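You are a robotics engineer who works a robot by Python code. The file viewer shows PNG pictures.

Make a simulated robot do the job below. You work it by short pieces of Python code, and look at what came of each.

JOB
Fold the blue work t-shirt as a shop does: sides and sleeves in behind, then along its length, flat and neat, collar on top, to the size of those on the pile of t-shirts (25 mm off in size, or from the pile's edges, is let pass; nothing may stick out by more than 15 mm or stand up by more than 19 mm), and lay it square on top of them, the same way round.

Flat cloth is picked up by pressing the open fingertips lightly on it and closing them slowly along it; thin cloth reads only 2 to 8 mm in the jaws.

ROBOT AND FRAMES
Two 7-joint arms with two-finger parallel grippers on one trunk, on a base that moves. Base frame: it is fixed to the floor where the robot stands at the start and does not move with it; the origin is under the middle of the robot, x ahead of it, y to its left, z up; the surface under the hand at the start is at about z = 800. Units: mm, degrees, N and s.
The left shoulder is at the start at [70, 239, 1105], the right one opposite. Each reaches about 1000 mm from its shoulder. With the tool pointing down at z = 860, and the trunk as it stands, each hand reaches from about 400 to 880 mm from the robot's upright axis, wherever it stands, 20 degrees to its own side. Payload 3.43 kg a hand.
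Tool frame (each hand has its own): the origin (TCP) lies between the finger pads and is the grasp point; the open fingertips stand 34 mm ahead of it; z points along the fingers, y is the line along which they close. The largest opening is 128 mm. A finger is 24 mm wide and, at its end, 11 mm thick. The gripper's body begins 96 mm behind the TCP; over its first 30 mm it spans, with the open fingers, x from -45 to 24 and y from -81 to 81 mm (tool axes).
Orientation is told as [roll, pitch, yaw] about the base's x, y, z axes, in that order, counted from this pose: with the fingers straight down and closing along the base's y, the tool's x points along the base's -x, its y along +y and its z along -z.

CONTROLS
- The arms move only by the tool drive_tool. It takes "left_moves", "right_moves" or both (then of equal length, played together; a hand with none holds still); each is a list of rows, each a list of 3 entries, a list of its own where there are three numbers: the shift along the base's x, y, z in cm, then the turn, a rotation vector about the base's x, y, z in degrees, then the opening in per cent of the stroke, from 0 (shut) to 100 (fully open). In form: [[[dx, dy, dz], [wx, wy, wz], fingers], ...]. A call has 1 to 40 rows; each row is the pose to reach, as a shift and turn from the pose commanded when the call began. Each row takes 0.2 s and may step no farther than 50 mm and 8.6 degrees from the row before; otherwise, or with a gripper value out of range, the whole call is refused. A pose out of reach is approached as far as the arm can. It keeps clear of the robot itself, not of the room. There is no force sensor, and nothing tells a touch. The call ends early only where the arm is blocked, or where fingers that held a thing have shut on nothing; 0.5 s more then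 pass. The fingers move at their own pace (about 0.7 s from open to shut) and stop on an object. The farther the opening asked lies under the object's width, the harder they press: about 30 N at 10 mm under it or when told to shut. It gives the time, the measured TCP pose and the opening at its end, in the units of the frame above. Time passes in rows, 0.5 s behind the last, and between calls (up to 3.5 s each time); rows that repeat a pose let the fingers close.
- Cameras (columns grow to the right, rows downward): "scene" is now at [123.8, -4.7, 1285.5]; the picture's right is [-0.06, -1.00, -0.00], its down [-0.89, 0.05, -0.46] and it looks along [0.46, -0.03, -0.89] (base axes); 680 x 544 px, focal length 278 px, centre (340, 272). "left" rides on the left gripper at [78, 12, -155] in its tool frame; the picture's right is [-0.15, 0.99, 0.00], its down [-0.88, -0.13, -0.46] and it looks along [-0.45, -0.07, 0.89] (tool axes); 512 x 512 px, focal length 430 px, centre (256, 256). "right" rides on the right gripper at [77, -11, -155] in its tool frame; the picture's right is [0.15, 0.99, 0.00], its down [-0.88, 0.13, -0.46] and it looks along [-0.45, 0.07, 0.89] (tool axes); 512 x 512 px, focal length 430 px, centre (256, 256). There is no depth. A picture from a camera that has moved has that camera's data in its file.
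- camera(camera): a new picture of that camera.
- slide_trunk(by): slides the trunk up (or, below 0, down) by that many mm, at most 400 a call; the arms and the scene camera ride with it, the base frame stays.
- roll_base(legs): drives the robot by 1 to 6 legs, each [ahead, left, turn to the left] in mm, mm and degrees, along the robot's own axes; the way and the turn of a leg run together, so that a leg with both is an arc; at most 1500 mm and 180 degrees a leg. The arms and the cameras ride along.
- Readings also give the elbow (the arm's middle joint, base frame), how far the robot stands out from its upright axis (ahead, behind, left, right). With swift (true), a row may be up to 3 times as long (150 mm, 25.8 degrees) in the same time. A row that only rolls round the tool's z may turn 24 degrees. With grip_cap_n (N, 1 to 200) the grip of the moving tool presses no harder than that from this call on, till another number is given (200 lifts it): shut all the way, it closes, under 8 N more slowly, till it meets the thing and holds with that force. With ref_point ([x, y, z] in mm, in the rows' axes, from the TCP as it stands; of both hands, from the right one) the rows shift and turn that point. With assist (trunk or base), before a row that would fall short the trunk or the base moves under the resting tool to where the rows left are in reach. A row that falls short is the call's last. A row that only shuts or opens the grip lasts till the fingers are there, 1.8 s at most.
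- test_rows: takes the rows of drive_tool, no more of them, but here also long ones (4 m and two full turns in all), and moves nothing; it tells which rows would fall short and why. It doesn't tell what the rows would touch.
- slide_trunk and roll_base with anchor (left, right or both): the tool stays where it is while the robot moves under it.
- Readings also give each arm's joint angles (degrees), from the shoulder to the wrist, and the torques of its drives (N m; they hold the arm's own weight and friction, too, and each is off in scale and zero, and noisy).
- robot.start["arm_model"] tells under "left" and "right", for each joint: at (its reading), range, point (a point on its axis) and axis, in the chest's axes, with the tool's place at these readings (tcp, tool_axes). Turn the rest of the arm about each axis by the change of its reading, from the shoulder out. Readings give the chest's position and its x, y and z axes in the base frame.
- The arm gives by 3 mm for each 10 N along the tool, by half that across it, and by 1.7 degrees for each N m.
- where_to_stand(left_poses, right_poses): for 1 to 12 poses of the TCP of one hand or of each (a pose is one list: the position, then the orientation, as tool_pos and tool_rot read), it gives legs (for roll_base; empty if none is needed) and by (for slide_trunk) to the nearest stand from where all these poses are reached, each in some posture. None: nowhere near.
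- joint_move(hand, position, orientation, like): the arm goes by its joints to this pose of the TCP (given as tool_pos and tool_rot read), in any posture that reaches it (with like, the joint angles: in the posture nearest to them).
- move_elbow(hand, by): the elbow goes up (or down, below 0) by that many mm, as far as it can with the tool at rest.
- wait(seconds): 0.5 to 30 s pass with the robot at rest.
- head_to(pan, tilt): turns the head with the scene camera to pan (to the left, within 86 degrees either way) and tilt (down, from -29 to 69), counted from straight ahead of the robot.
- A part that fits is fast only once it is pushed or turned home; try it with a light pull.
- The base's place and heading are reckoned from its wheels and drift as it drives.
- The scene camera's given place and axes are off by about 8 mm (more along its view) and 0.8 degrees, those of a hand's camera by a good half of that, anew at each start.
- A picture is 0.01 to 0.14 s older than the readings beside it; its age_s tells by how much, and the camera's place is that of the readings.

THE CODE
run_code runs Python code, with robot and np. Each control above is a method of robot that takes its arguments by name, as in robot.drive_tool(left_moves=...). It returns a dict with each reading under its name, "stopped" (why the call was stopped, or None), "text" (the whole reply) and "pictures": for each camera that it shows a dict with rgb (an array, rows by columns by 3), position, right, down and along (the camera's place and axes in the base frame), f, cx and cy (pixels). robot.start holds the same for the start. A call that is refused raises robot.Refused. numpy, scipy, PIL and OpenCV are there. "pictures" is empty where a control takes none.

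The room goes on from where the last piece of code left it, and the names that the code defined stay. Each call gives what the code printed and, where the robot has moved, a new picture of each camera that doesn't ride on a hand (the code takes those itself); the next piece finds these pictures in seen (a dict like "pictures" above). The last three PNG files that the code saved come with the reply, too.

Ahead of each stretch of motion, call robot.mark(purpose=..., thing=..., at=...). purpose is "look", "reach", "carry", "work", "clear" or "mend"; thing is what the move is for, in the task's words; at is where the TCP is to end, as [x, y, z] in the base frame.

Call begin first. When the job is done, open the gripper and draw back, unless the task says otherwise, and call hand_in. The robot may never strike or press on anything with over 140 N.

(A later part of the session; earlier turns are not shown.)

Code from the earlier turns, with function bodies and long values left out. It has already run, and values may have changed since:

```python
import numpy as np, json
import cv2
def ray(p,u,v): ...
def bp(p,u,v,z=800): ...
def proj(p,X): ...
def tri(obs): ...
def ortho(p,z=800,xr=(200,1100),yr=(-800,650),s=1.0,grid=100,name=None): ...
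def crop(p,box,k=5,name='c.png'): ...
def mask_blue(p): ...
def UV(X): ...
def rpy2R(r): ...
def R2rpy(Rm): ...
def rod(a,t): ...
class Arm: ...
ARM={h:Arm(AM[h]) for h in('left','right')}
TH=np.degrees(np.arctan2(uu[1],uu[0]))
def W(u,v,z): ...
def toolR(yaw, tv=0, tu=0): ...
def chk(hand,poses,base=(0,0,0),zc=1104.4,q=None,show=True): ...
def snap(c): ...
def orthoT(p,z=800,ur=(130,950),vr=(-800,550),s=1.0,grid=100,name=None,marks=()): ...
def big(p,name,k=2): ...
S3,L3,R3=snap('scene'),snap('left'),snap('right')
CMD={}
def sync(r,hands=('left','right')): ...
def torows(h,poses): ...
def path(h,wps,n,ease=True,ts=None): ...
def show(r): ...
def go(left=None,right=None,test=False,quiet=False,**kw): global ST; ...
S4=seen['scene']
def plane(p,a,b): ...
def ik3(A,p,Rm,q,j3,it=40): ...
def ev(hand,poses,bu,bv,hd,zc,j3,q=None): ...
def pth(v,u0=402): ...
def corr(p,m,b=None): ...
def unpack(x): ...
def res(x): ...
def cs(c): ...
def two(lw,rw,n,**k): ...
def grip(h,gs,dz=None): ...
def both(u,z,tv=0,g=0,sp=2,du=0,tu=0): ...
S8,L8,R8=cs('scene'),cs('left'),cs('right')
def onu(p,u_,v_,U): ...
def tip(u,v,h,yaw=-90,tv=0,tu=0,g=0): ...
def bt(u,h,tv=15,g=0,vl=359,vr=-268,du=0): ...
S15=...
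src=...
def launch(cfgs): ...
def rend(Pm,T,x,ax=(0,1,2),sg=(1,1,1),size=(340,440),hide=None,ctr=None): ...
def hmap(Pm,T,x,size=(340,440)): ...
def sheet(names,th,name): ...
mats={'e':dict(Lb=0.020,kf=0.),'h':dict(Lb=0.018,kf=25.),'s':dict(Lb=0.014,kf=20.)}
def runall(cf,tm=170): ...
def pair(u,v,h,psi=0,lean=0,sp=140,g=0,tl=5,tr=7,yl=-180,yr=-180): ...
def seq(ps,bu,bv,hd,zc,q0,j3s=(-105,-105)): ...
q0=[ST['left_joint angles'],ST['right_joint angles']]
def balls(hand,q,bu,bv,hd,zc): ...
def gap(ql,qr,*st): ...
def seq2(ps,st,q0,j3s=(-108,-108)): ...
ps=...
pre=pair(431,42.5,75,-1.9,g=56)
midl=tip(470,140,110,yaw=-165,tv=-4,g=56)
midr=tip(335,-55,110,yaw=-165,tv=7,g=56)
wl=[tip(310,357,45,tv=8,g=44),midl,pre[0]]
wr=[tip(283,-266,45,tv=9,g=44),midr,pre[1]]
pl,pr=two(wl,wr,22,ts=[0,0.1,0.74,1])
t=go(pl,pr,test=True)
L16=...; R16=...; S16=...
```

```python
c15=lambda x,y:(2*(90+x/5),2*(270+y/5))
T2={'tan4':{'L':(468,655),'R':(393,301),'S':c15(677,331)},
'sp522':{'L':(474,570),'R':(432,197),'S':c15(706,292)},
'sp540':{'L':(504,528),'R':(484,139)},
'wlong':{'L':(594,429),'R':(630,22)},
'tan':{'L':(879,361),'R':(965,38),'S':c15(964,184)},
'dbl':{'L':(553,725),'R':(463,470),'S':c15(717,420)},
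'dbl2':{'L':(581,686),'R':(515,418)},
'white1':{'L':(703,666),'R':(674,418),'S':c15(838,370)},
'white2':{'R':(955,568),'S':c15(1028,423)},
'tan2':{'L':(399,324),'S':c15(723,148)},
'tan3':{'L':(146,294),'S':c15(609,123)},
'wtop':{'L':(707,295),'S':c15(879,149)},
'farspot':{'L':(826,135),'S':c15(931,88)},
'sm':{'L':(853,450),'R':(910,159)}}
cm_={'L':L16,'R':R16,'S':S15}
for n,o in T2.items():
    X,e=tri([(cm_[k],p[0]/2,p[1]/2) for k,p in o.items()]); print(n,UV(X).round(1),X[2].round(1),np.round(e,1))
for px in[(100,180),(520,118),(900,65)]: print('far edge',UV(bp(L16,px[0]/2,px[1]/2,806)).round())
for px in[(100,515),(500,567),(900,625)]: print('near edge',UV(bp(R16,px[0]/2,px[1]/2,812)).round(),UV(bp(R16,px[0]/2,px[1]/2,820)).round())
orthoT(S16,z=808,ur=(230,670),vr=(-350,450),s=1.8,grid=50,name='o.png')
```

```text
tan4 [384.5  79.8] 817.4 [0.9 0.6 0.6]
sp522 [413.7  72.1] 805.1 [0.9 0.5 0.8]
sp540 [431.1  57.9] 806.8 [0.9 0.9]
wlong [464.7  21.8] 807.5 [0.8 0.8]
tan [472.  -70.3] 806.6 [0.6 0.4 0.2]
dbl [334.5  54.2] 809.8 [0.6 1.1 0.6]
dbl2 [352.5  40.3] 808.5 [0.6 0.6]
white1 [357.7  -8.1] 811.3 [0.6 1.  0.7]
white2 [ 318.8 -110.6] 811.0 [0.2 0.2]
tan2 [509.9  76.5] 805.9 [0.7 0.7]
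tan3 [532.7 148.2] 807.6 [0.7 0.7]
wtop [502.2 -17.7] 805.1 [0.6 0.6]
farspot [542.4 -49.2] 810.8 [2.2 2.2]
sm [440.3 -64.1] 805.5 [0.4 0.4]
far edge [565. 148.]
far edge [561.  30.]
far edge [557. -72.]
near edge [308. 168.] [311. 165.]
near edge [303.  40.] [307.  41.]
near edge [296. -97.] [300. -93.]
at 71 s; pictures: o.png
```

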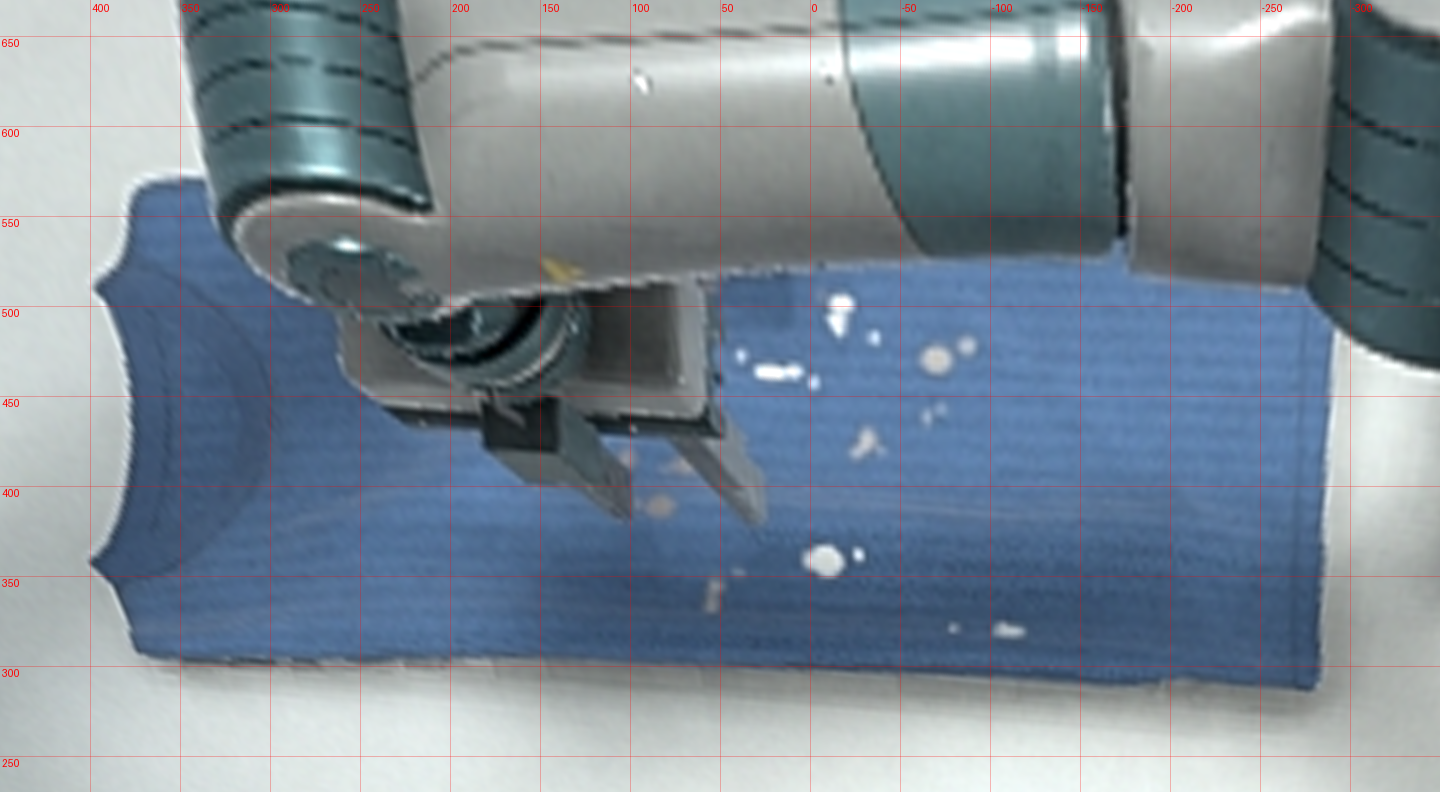

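```python
a=pair(432,43,18,-1.9,g=56,sp=138); bl=pair(432,43,2.0,-1.9,g=56,sp=138)[0]; br=pair(432,43,3.2,-1.9,g=56,sp=138)[1]
pl,pr=two([a[0],bl],[a[1],br],7,ts=[0,0.58,1])
robot.mark(purpose="reach",thing="blue work t-shirt, middle of its length",at=list(bl[0]))
r=go(pl,pr)
L17,R17=cs('left'),cs('right'); big(L17,'l.png'); big(R17,'r.png')
```

```text
t 73.3 stopped None stands out [720.0, 300.0, 540.0, 310.0] chest z 1324.9
left uvz [502.9  38.9 839.6] meas-cmd [-1.  -1.7  3.7] rot [0.1, -5.0, 167.7] grip 54.3 elbow [ 327.  260. 1242.] 
   q [78.8, 34.6, -111.7, 86.1, 85.9, -64.6, -128.2] tq [25.64, 1.31, 3.17, -0.27, 0.28, -0.15, 0.07]
right uvz [357.   44.7 840.1] meas-cmd [-1.9 -0.7  3.2] rot [0.1, 7.2, 167.5] grip 55.4 elbow [ 310. -291. 1113.] 
   q [58.6, -15.5, -94.3, 74.9, -127.7, 87.3, 94.8] tq [28.21, -8.2, 8.06, 3.32, -0.04, -0.2, -0.15]
at 73 s; pictures: scene, l.png, r.png
```

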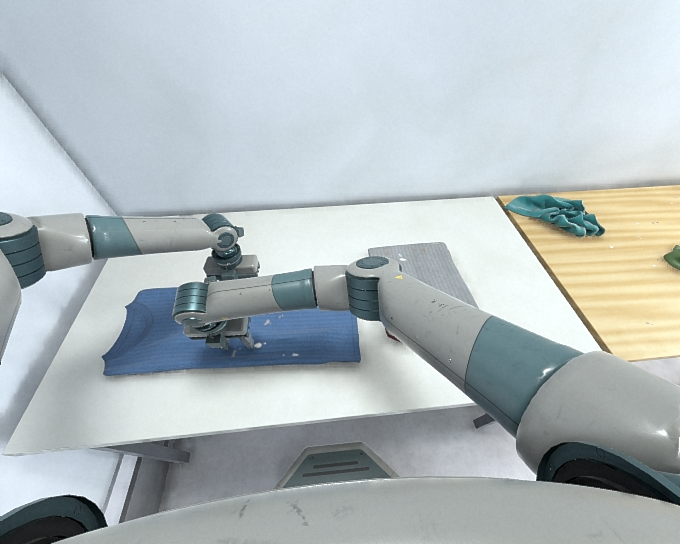

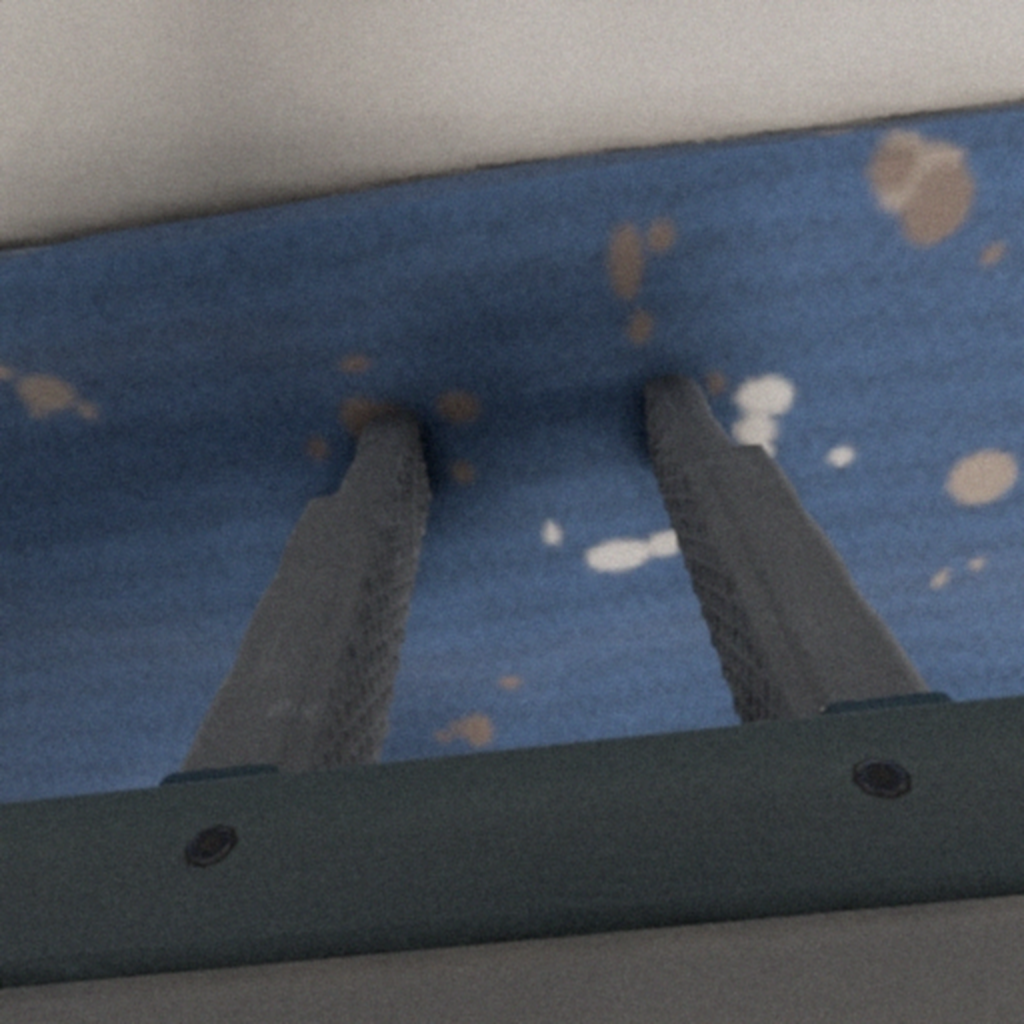

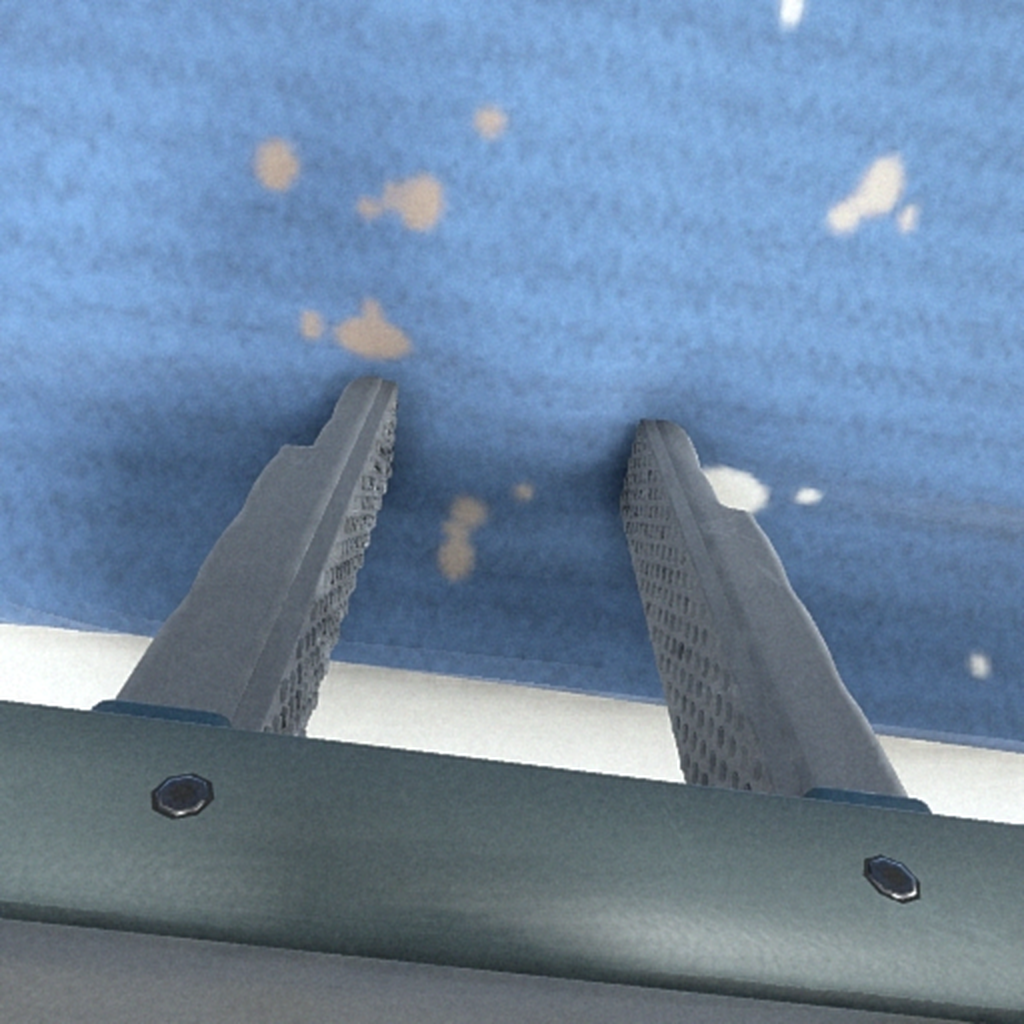

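```python
gs=[50,44,38,32,26,20,14,7,0,0]
robot.mark(purpose="work",thing="pinch the blue work t-shirt at the middle of its length",at=list(CMD['left'][0]))
r=go(grip('left',gs,[-1.2]*10),grip('right',gs,[-0.4]*10))
S18,L18,R18=cs('scene'),cs('left'),cs('right'); big(L18,'l.png'); big(R18,'r.png'); crop(S18,(90,250,380,390),5,'c1.png')
```

```text
t 81.0 stopped None stands out [720.0, 300.0, 550.0, 310.0] chest z 1324.9
left uvz [503.   38.9 839.5] meas-cmd [-0.9 -1.7  4.8] rot [0.5, -4.5, 167.7] grip 9.0 elbow [ 325.  263. 1241.] 
   q [78.7, 35.0, -111.5, 86.6, 85.5, -64.1, -128.0] tq [23.7, 2.56, 2.89, -0.42, 0.32, -0.46, 0.17]
right uvz [356.9  44.8 840.6] meas-cmd [-2.  -0.7  4.1] rot [0.0, 7.2, 167.7] grip 8.5 elbow [ 310. -292. 1113.] 
   q [58.7, -15.4, -94.3, 75.1, -127.7, 87.2, 94.7] tq [25.89, -7.03, 6.66, 3.35, 0.24, 0.04, -0.12]
at 81 s; pictures: scene, l.png, r.png, c1.png
```

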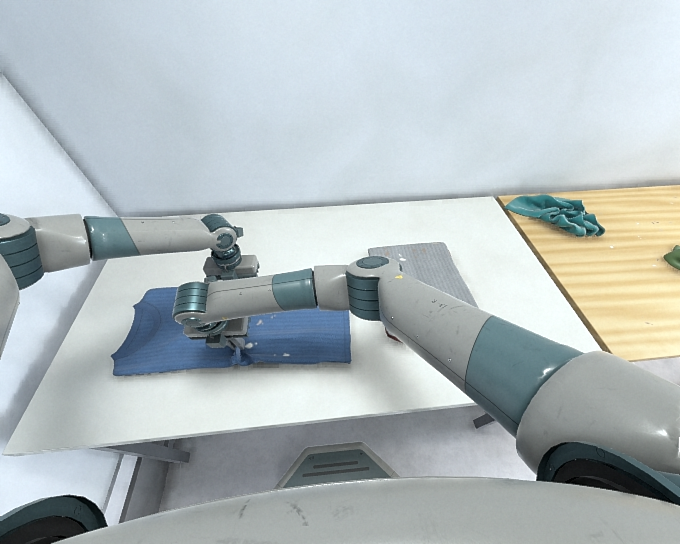

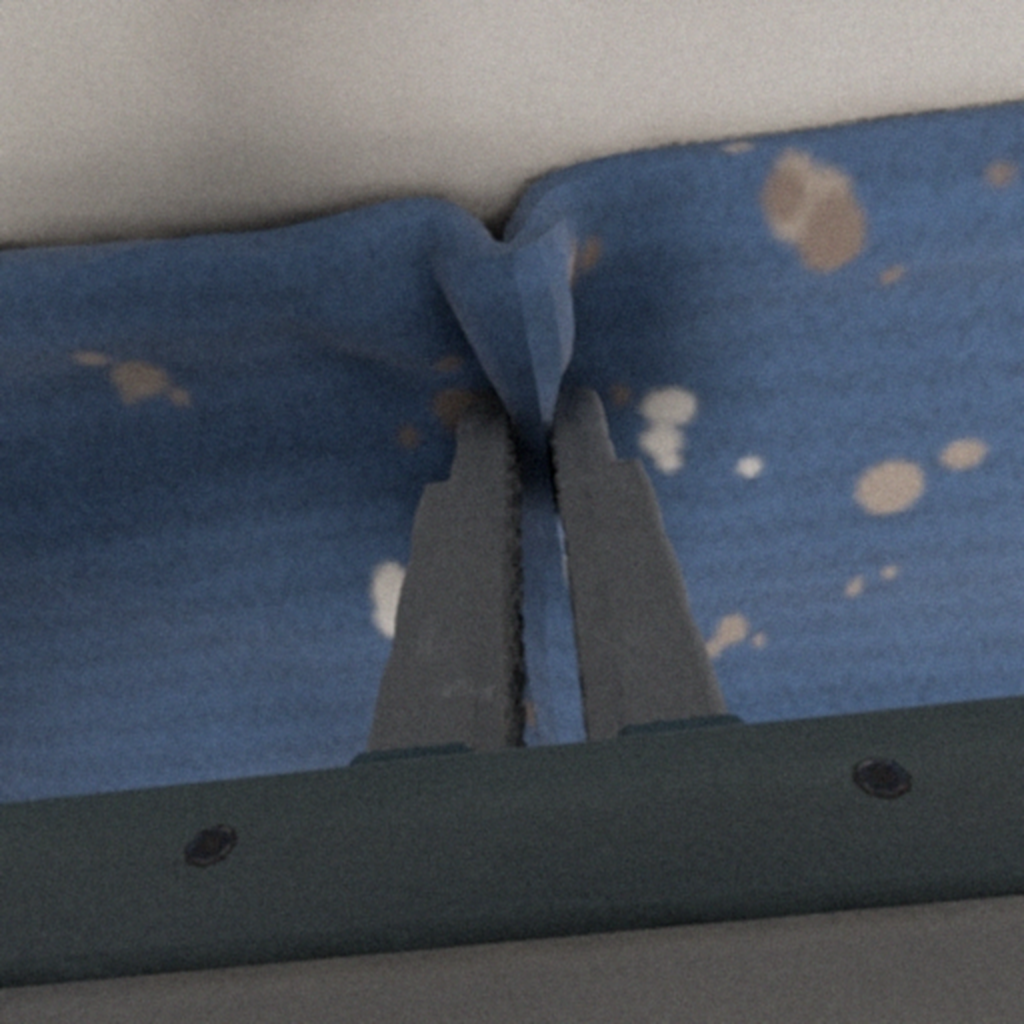

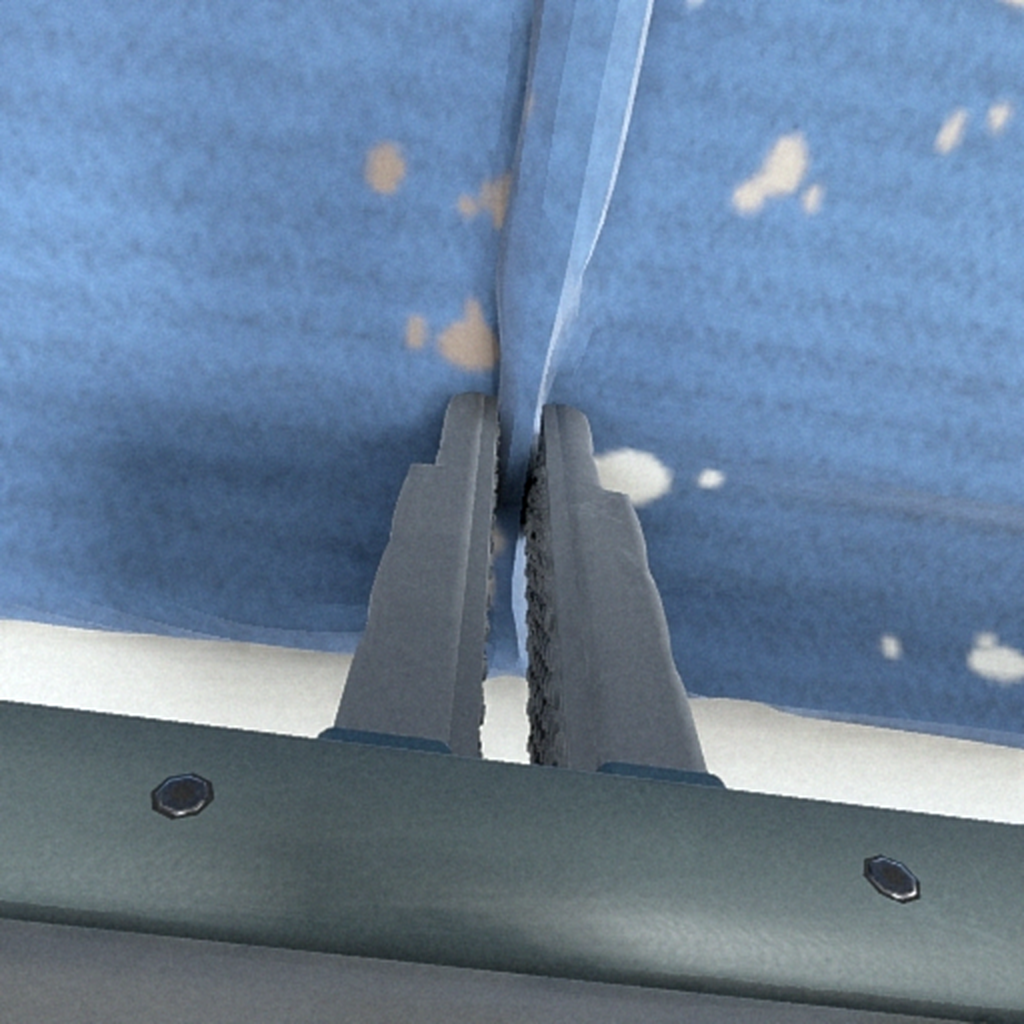

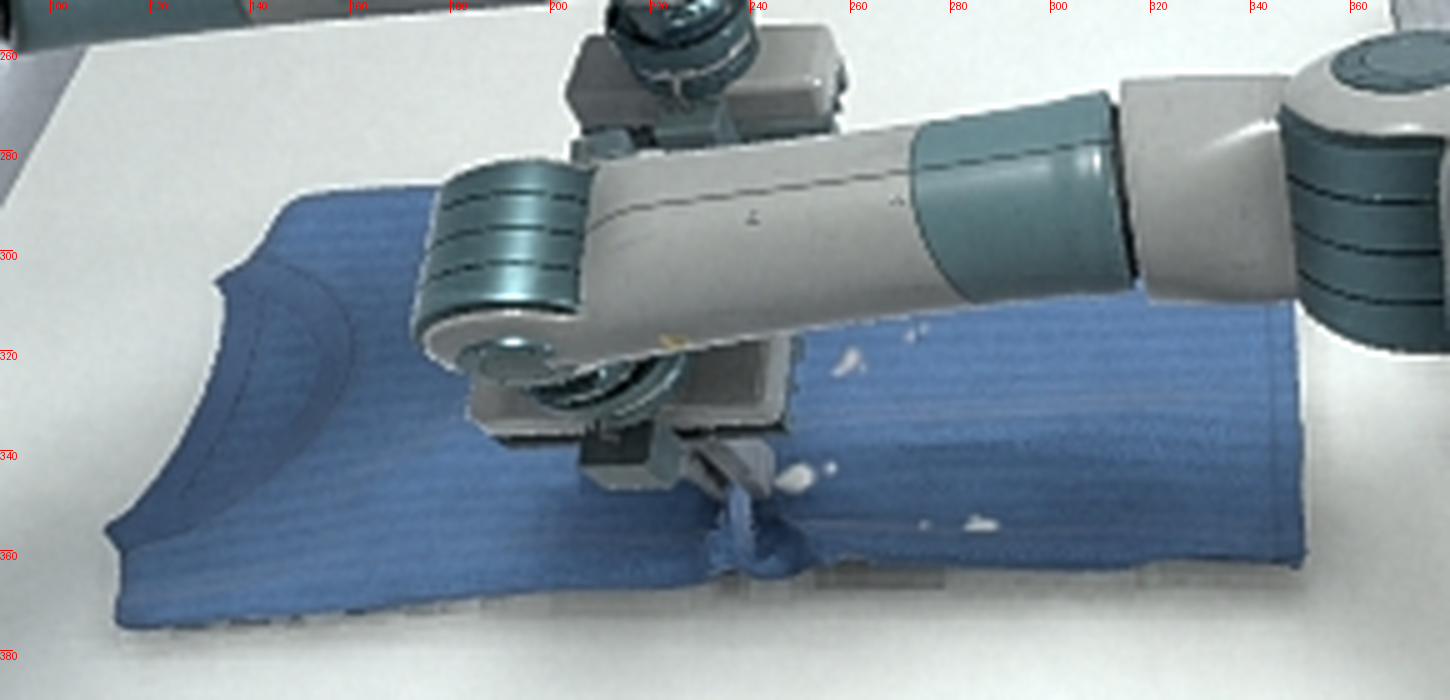

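```python
ws=[pair(432,42,45,-1.9,sp=141),pair(431,32,200,-1.9,sp=142),pair(431,23,385,-1.9,sp=142)]
pl,pr=two([w[0] for w in ws],[w[1] for w in ws],16)
t=go(pl,pr,test=True)
if 'short' not in t['text']:
    robot.mark(purpose="work",thing="fold the blue work t-shirt along its length by lifting its middle",at=list(ws[-1][0][0]))
    r=go(pl,pr)
    S19,L19,R19=cs('scene'),cs('left'),cs('right'); big(S19,'s.png'); big(L19,'l.png'); big(R19,'r.png')
```

```text
every row is in reach
t 85.5 stopped None stands out [720.0, 300.0, 560.0, 310.0] chest z 1324.4
left uvz [ 503.5   19.1 1220.2] meas-cmd [-1.4 -1.5  1.3] rot [0.1, -5.0, 167.7] grip 5.1 elbow [ 305.  279. 1443.] 
   q [110.0, 37.7, -99.8, 95.3, 109.8, -94.0, -125.1] tq [28.1, -2.65, 5.83, -2.43, 0.31, -0.33, 0.1]
right uvz [ 354.5   24.7 1219.2] meas-cmd [-1.4 -0.8  0.5] rot [0.3, 7.0, 167.6] grip 7.8 elbow [ 365. -309. 1420.] 
   q [102.8, -13.0, -82.3, 88.9, -84.5, 96.9, 104.4] tq [34.0, 4.7, 11.46, -1.69, -0.1, -0.04, -0.12]
at 86 s; pictures: scene, s.png, l.png, r.png
```

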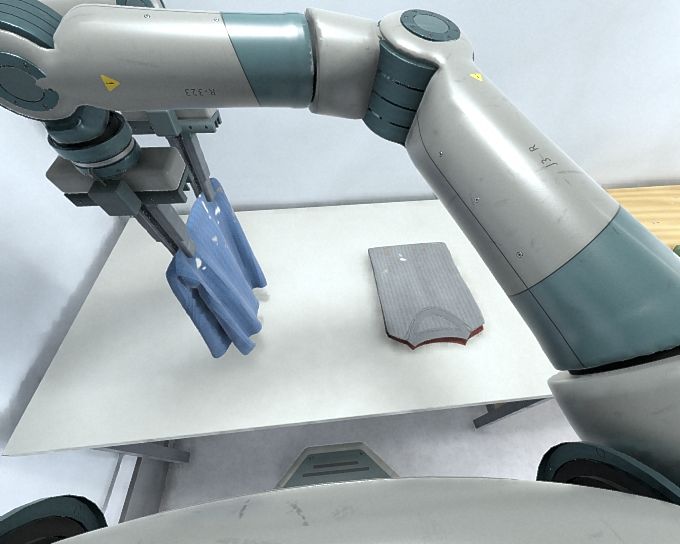

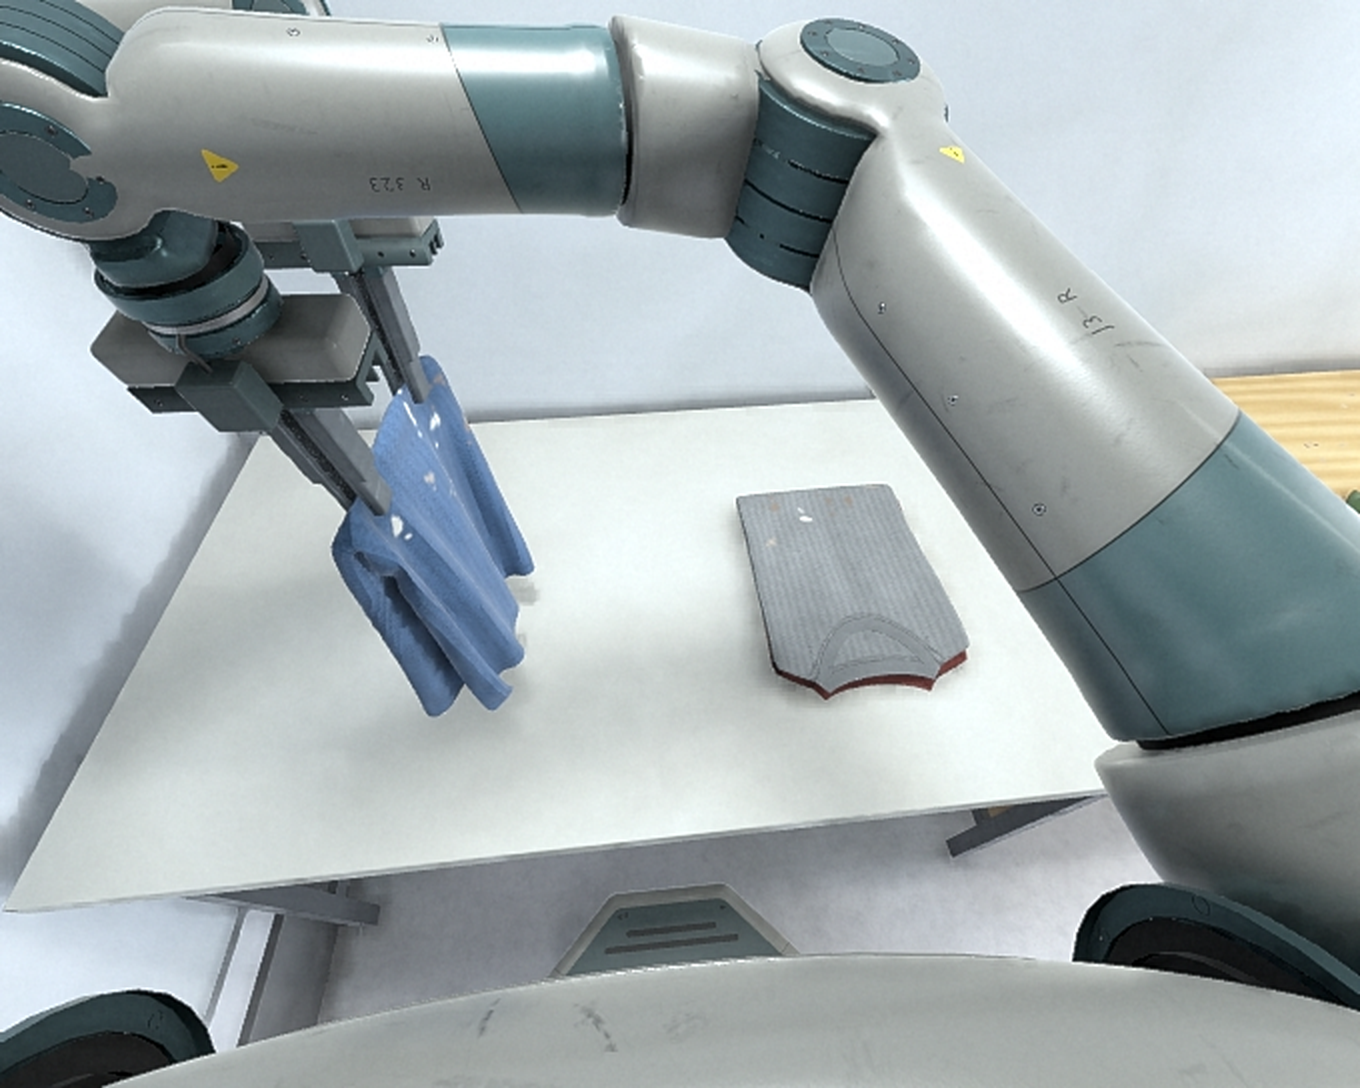

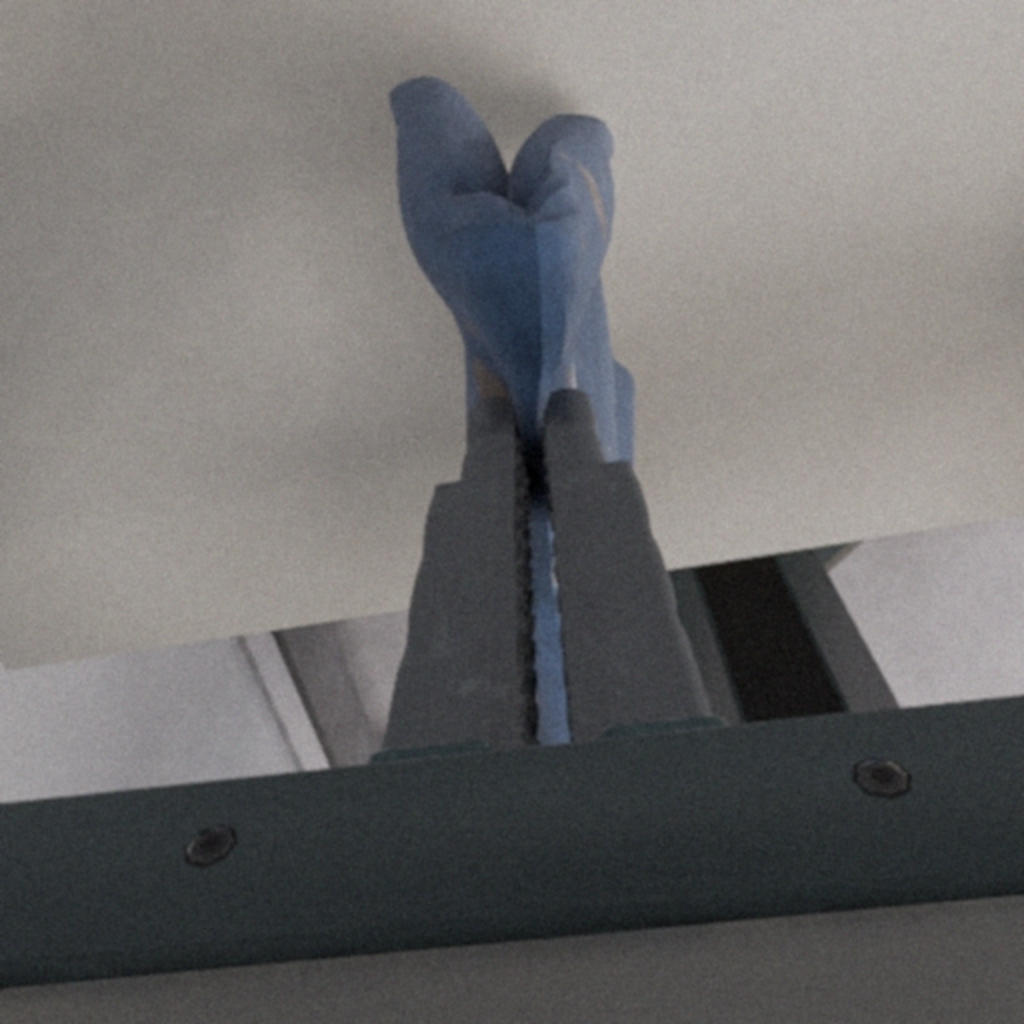

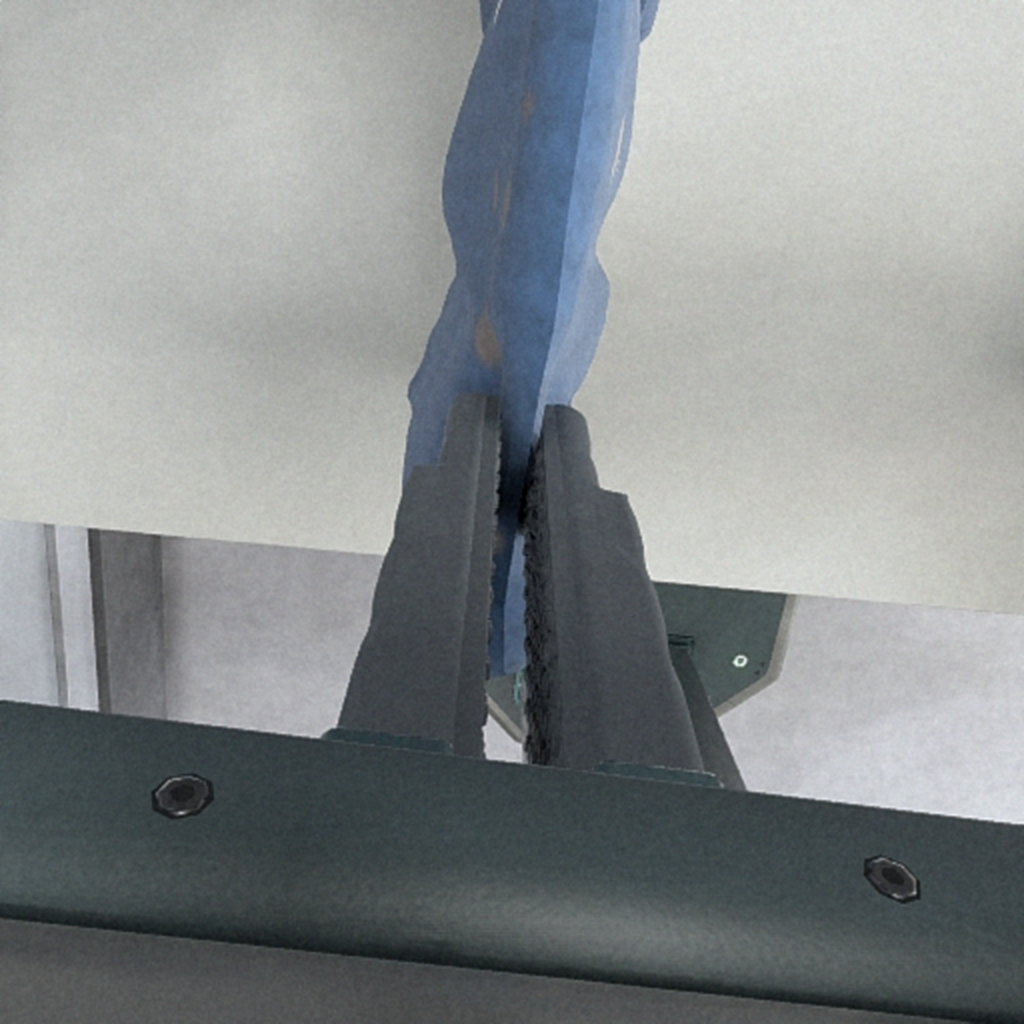

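```python
crop(S19,(150,165,290,370),6,'c1.png')
for nm,px in {'hem near':(497,710),'hem2':(520,662),'hem3':(518,610),'hem far':(532,573),'collar near':(433,716),'top near':(340,530),'top far':(428,356)}.items():
    o,d=ray(S19,px[0]/2,px[1]/2); print(nm,[ (lambda X:(round(UV(X)[0]),round(UV(X)[1]),round(X[2])))(o+d*(z-o[2])/d[2]) for z in((1190,) if 'top' in nm else (878,860))])
for px in[(425,80),(392,95),(575,115),(610,135),(635,380)]: print('L',px,UV(bp(L19,px[0]/2,px[1]/2,875)).round(),UV(bp(L19,px[0]/2,px[1]/2,1100)).round())
```

```text
hem near [(301, -7, 878), (309, -1, 860)]
hem2 [(362, -28, 878), (371, -24, 860)]
hem3 [(440, -19, 878), (451, -14, 860)]
hem far [(500, -33, 878), (513, -28, 860)]
collar near [(300, 68, 878), (308, 75, 860)]
top near [(326, 39, 1190)]
top far [(560, 16, 1190)]
L (425, 80) [555.  57.] [574.  35.]
L (392, 95) [551.  75.] [572.  45.]
L (575, 115) [526. -18.] [558.  -5.]
L (610, 135) [513. -35.] [551. -15.]
L (635, 380) [369. -35.] [473. -15.]
at 86 s; pictures: c1.png
```

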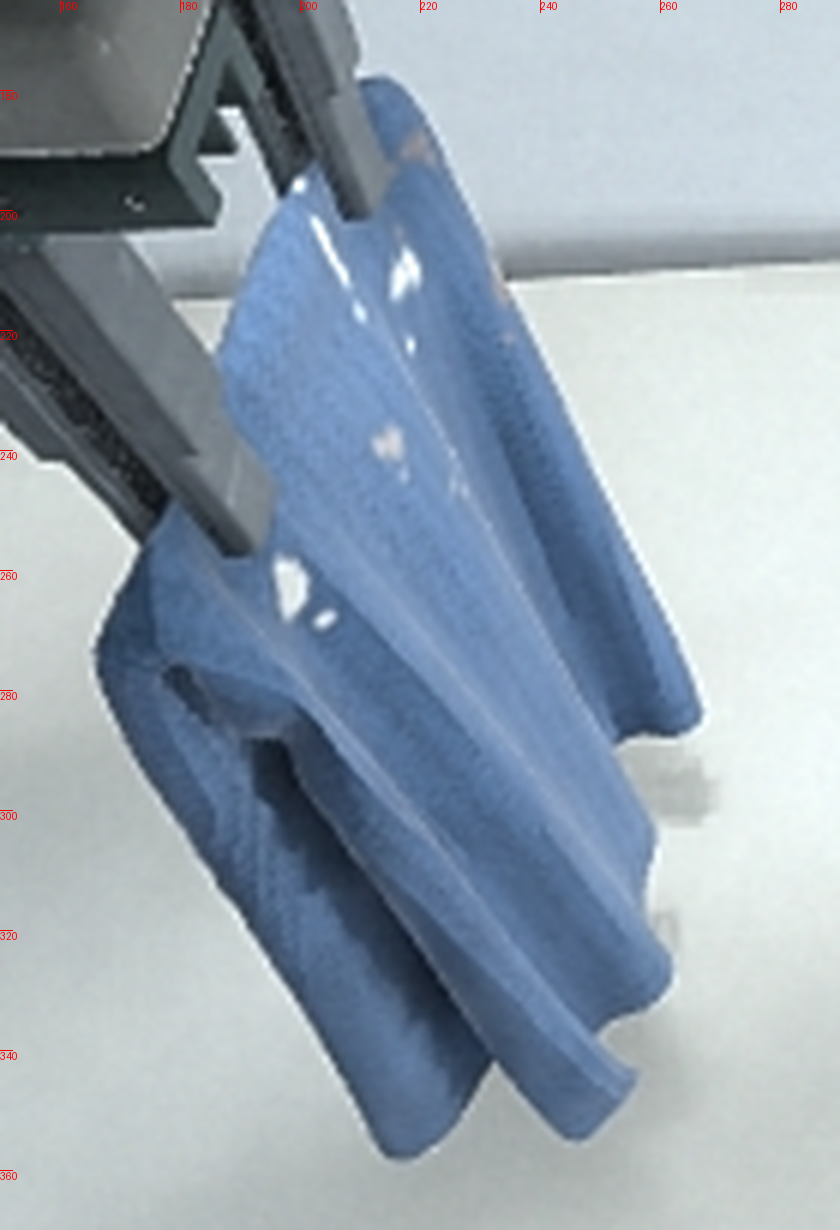

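```python
s2=src.replace("""        need=(s.t/2-x[2])/dt; dvn=np.maximum(np.minimum(need,0.02)-v[2],0); v[2]+=dvn; st=np.hypot(v[0],v[1])+1e-12; v[:2]*=np.maximum(0,1-s.mut*dvn/st)
""","""        for (ye,zt,rr,mu) in s.boxes:
            qy=x[1]-(ye-rr); qz=x[2]-(zt-rr); py=np.maximum(qy,0); pz=np.maximum(qz,0); L=np.hypot(py,pz)+1e-12; ins=L<1e-9
            ny=np.where(ins,qy>qz,py/L); nz=np.where(ins,qy<=qz,pz/L); dist=np.where(ins,np.maximum(qy,qz),L)-rr
            vn=v[1]*ny+v[2]*nz; dvn=np.maximum(np.minimum((s.t/2-dist)/dt,0.02)-vn,0); vt=np.stack([v[0],v[1]-vn*ny,v[2]-vn*nz]); st=np.sqrt(dot(vt,vt))+1e-12
            v=vt*np.maximum(0,1-mu*dvn/st); v[1]+=(vn+dvn)*ny; v[2]+=(vn+dvn)*nz
""").replace("s.fix=None\n        s.iE","s.fix=None; s.boxes=[(9,0,0.01,mut)]\n        s.iE").replace("        t=k*dt\n","        t=k*dt\n        if t-t0>2.6: s.boxes=c['boxes']\n")
s2=s2.replace("(np.abs(lat-l0)<0.0125)&(np.abs(a)<0.25))[0]","(np.abs(lat-l0)<0.0125)&(np.abs(a)<0.25)&~((a>0.135)&bool(c.get('drop',0))))[0]")
open('model/toy.py','w').write(s2)
# model y = 0.3-u ; table edge at u=160, pile from u=335, top 28 mm
BX=[(0.14,0,0.016,0.45),(-0.035,0.028,0.022,0.8)]
def Y(t,u,h,tl=0): return [t,300-u,h,2,tl]
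up=[[0,0,3,0,0],[0.5,0,40,1,0],[2.4,0,400,2,0],[3,0,400,2,0]]
A_=up+[Y(4,250,385),Y(5,250,385),Y(5.6,300,345),Y(6.0,335,322,5),Y(7.1,500,193,10),Y(7.9,610,83,15),Y(8.4,650,44,20),Y(8.6,650,44,20)]
B_=up+[Y(4.5,110,390),Y(6.2,110,110),Y(7,190,70,10),Y(8,330,70,10),Y(9.6,560,65,15),Y(10.4,650,44,20),Y(10.6,650,44,20)]
C_=up+[Y(4.5,120,390),Y(5.6,130,230),Y(6.4,230,170,5),Y(7.6,400,140,10),Y(8.8,560,95,15),Y(9.6,650,44,20),Y(9.8,650,44,20)]
mats['m']=dict(Lb=0.0155,kf=14.); mats['n']=dict(Lb=0.013,kf=25.)
cf=[dict(name=f'{m}{k}',lat=l,mat=mats[m],path=p,boxes=BX,ko=0.4) for m,l in(('m',86),('n',76),('s',86)) for k,p in(('A',A_),('B',B_),('C',C_))]
runall(cf)
def hmap(Pm,T,x,size=(340,440),z0=0.028):
    X=x.T*1000-[0,0,z0*1000]; c=(X[:,:2].min(0)+X[:,:2].max(0))/2; Hm=np.zeros((size[1],size[0]),np.float32)
    for k in np.argsort(X[T][:,:,2].mean(1)): cv2.fillConvexPoly(Hm,(((X[T[k],:2]-c)*[1,-1]+np.array(size)/2)*16).astype(np.int32),max(0.1,float(X[T[k],2].mean())),shift=4)
    im=cv2.applyColorMap(np.clip(Hm*6,0,255).astype(np.uint8),cv2.COLORMAP_JET)[...,::-1].copy(); im[Hm==0]=255; return im,Hm
for m,f in zip('mns','abc'): sheet([m+k for k in 'ABC'],3.0,f+'.png')
```

```text
[0, 0] mA 25.52493906021118
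mC 27.896560430526733
nB 27.098094701766968
sA 22.72045874595642
sC 25.09561276435852
 mB 31.153876066207886
nA 25.63449716567993
nC 28.724792003631592
sB 30.389081954956055

mA W279 L216 max-1201 med0
mB W280 L204 max-1489 med0
mC W309 L221 max-1479 med0
nA W287 L233 max-1502 med0
nB W281 L219 max-1476 med0
nC W281 L233 max-1493 med0
sA W286 L210 max-1275 med0
sB W298 L224 max-1425 med0
sC W276 L221 max-1475 med0
at 86 s; pictures: a.png, b.png, c.png
```

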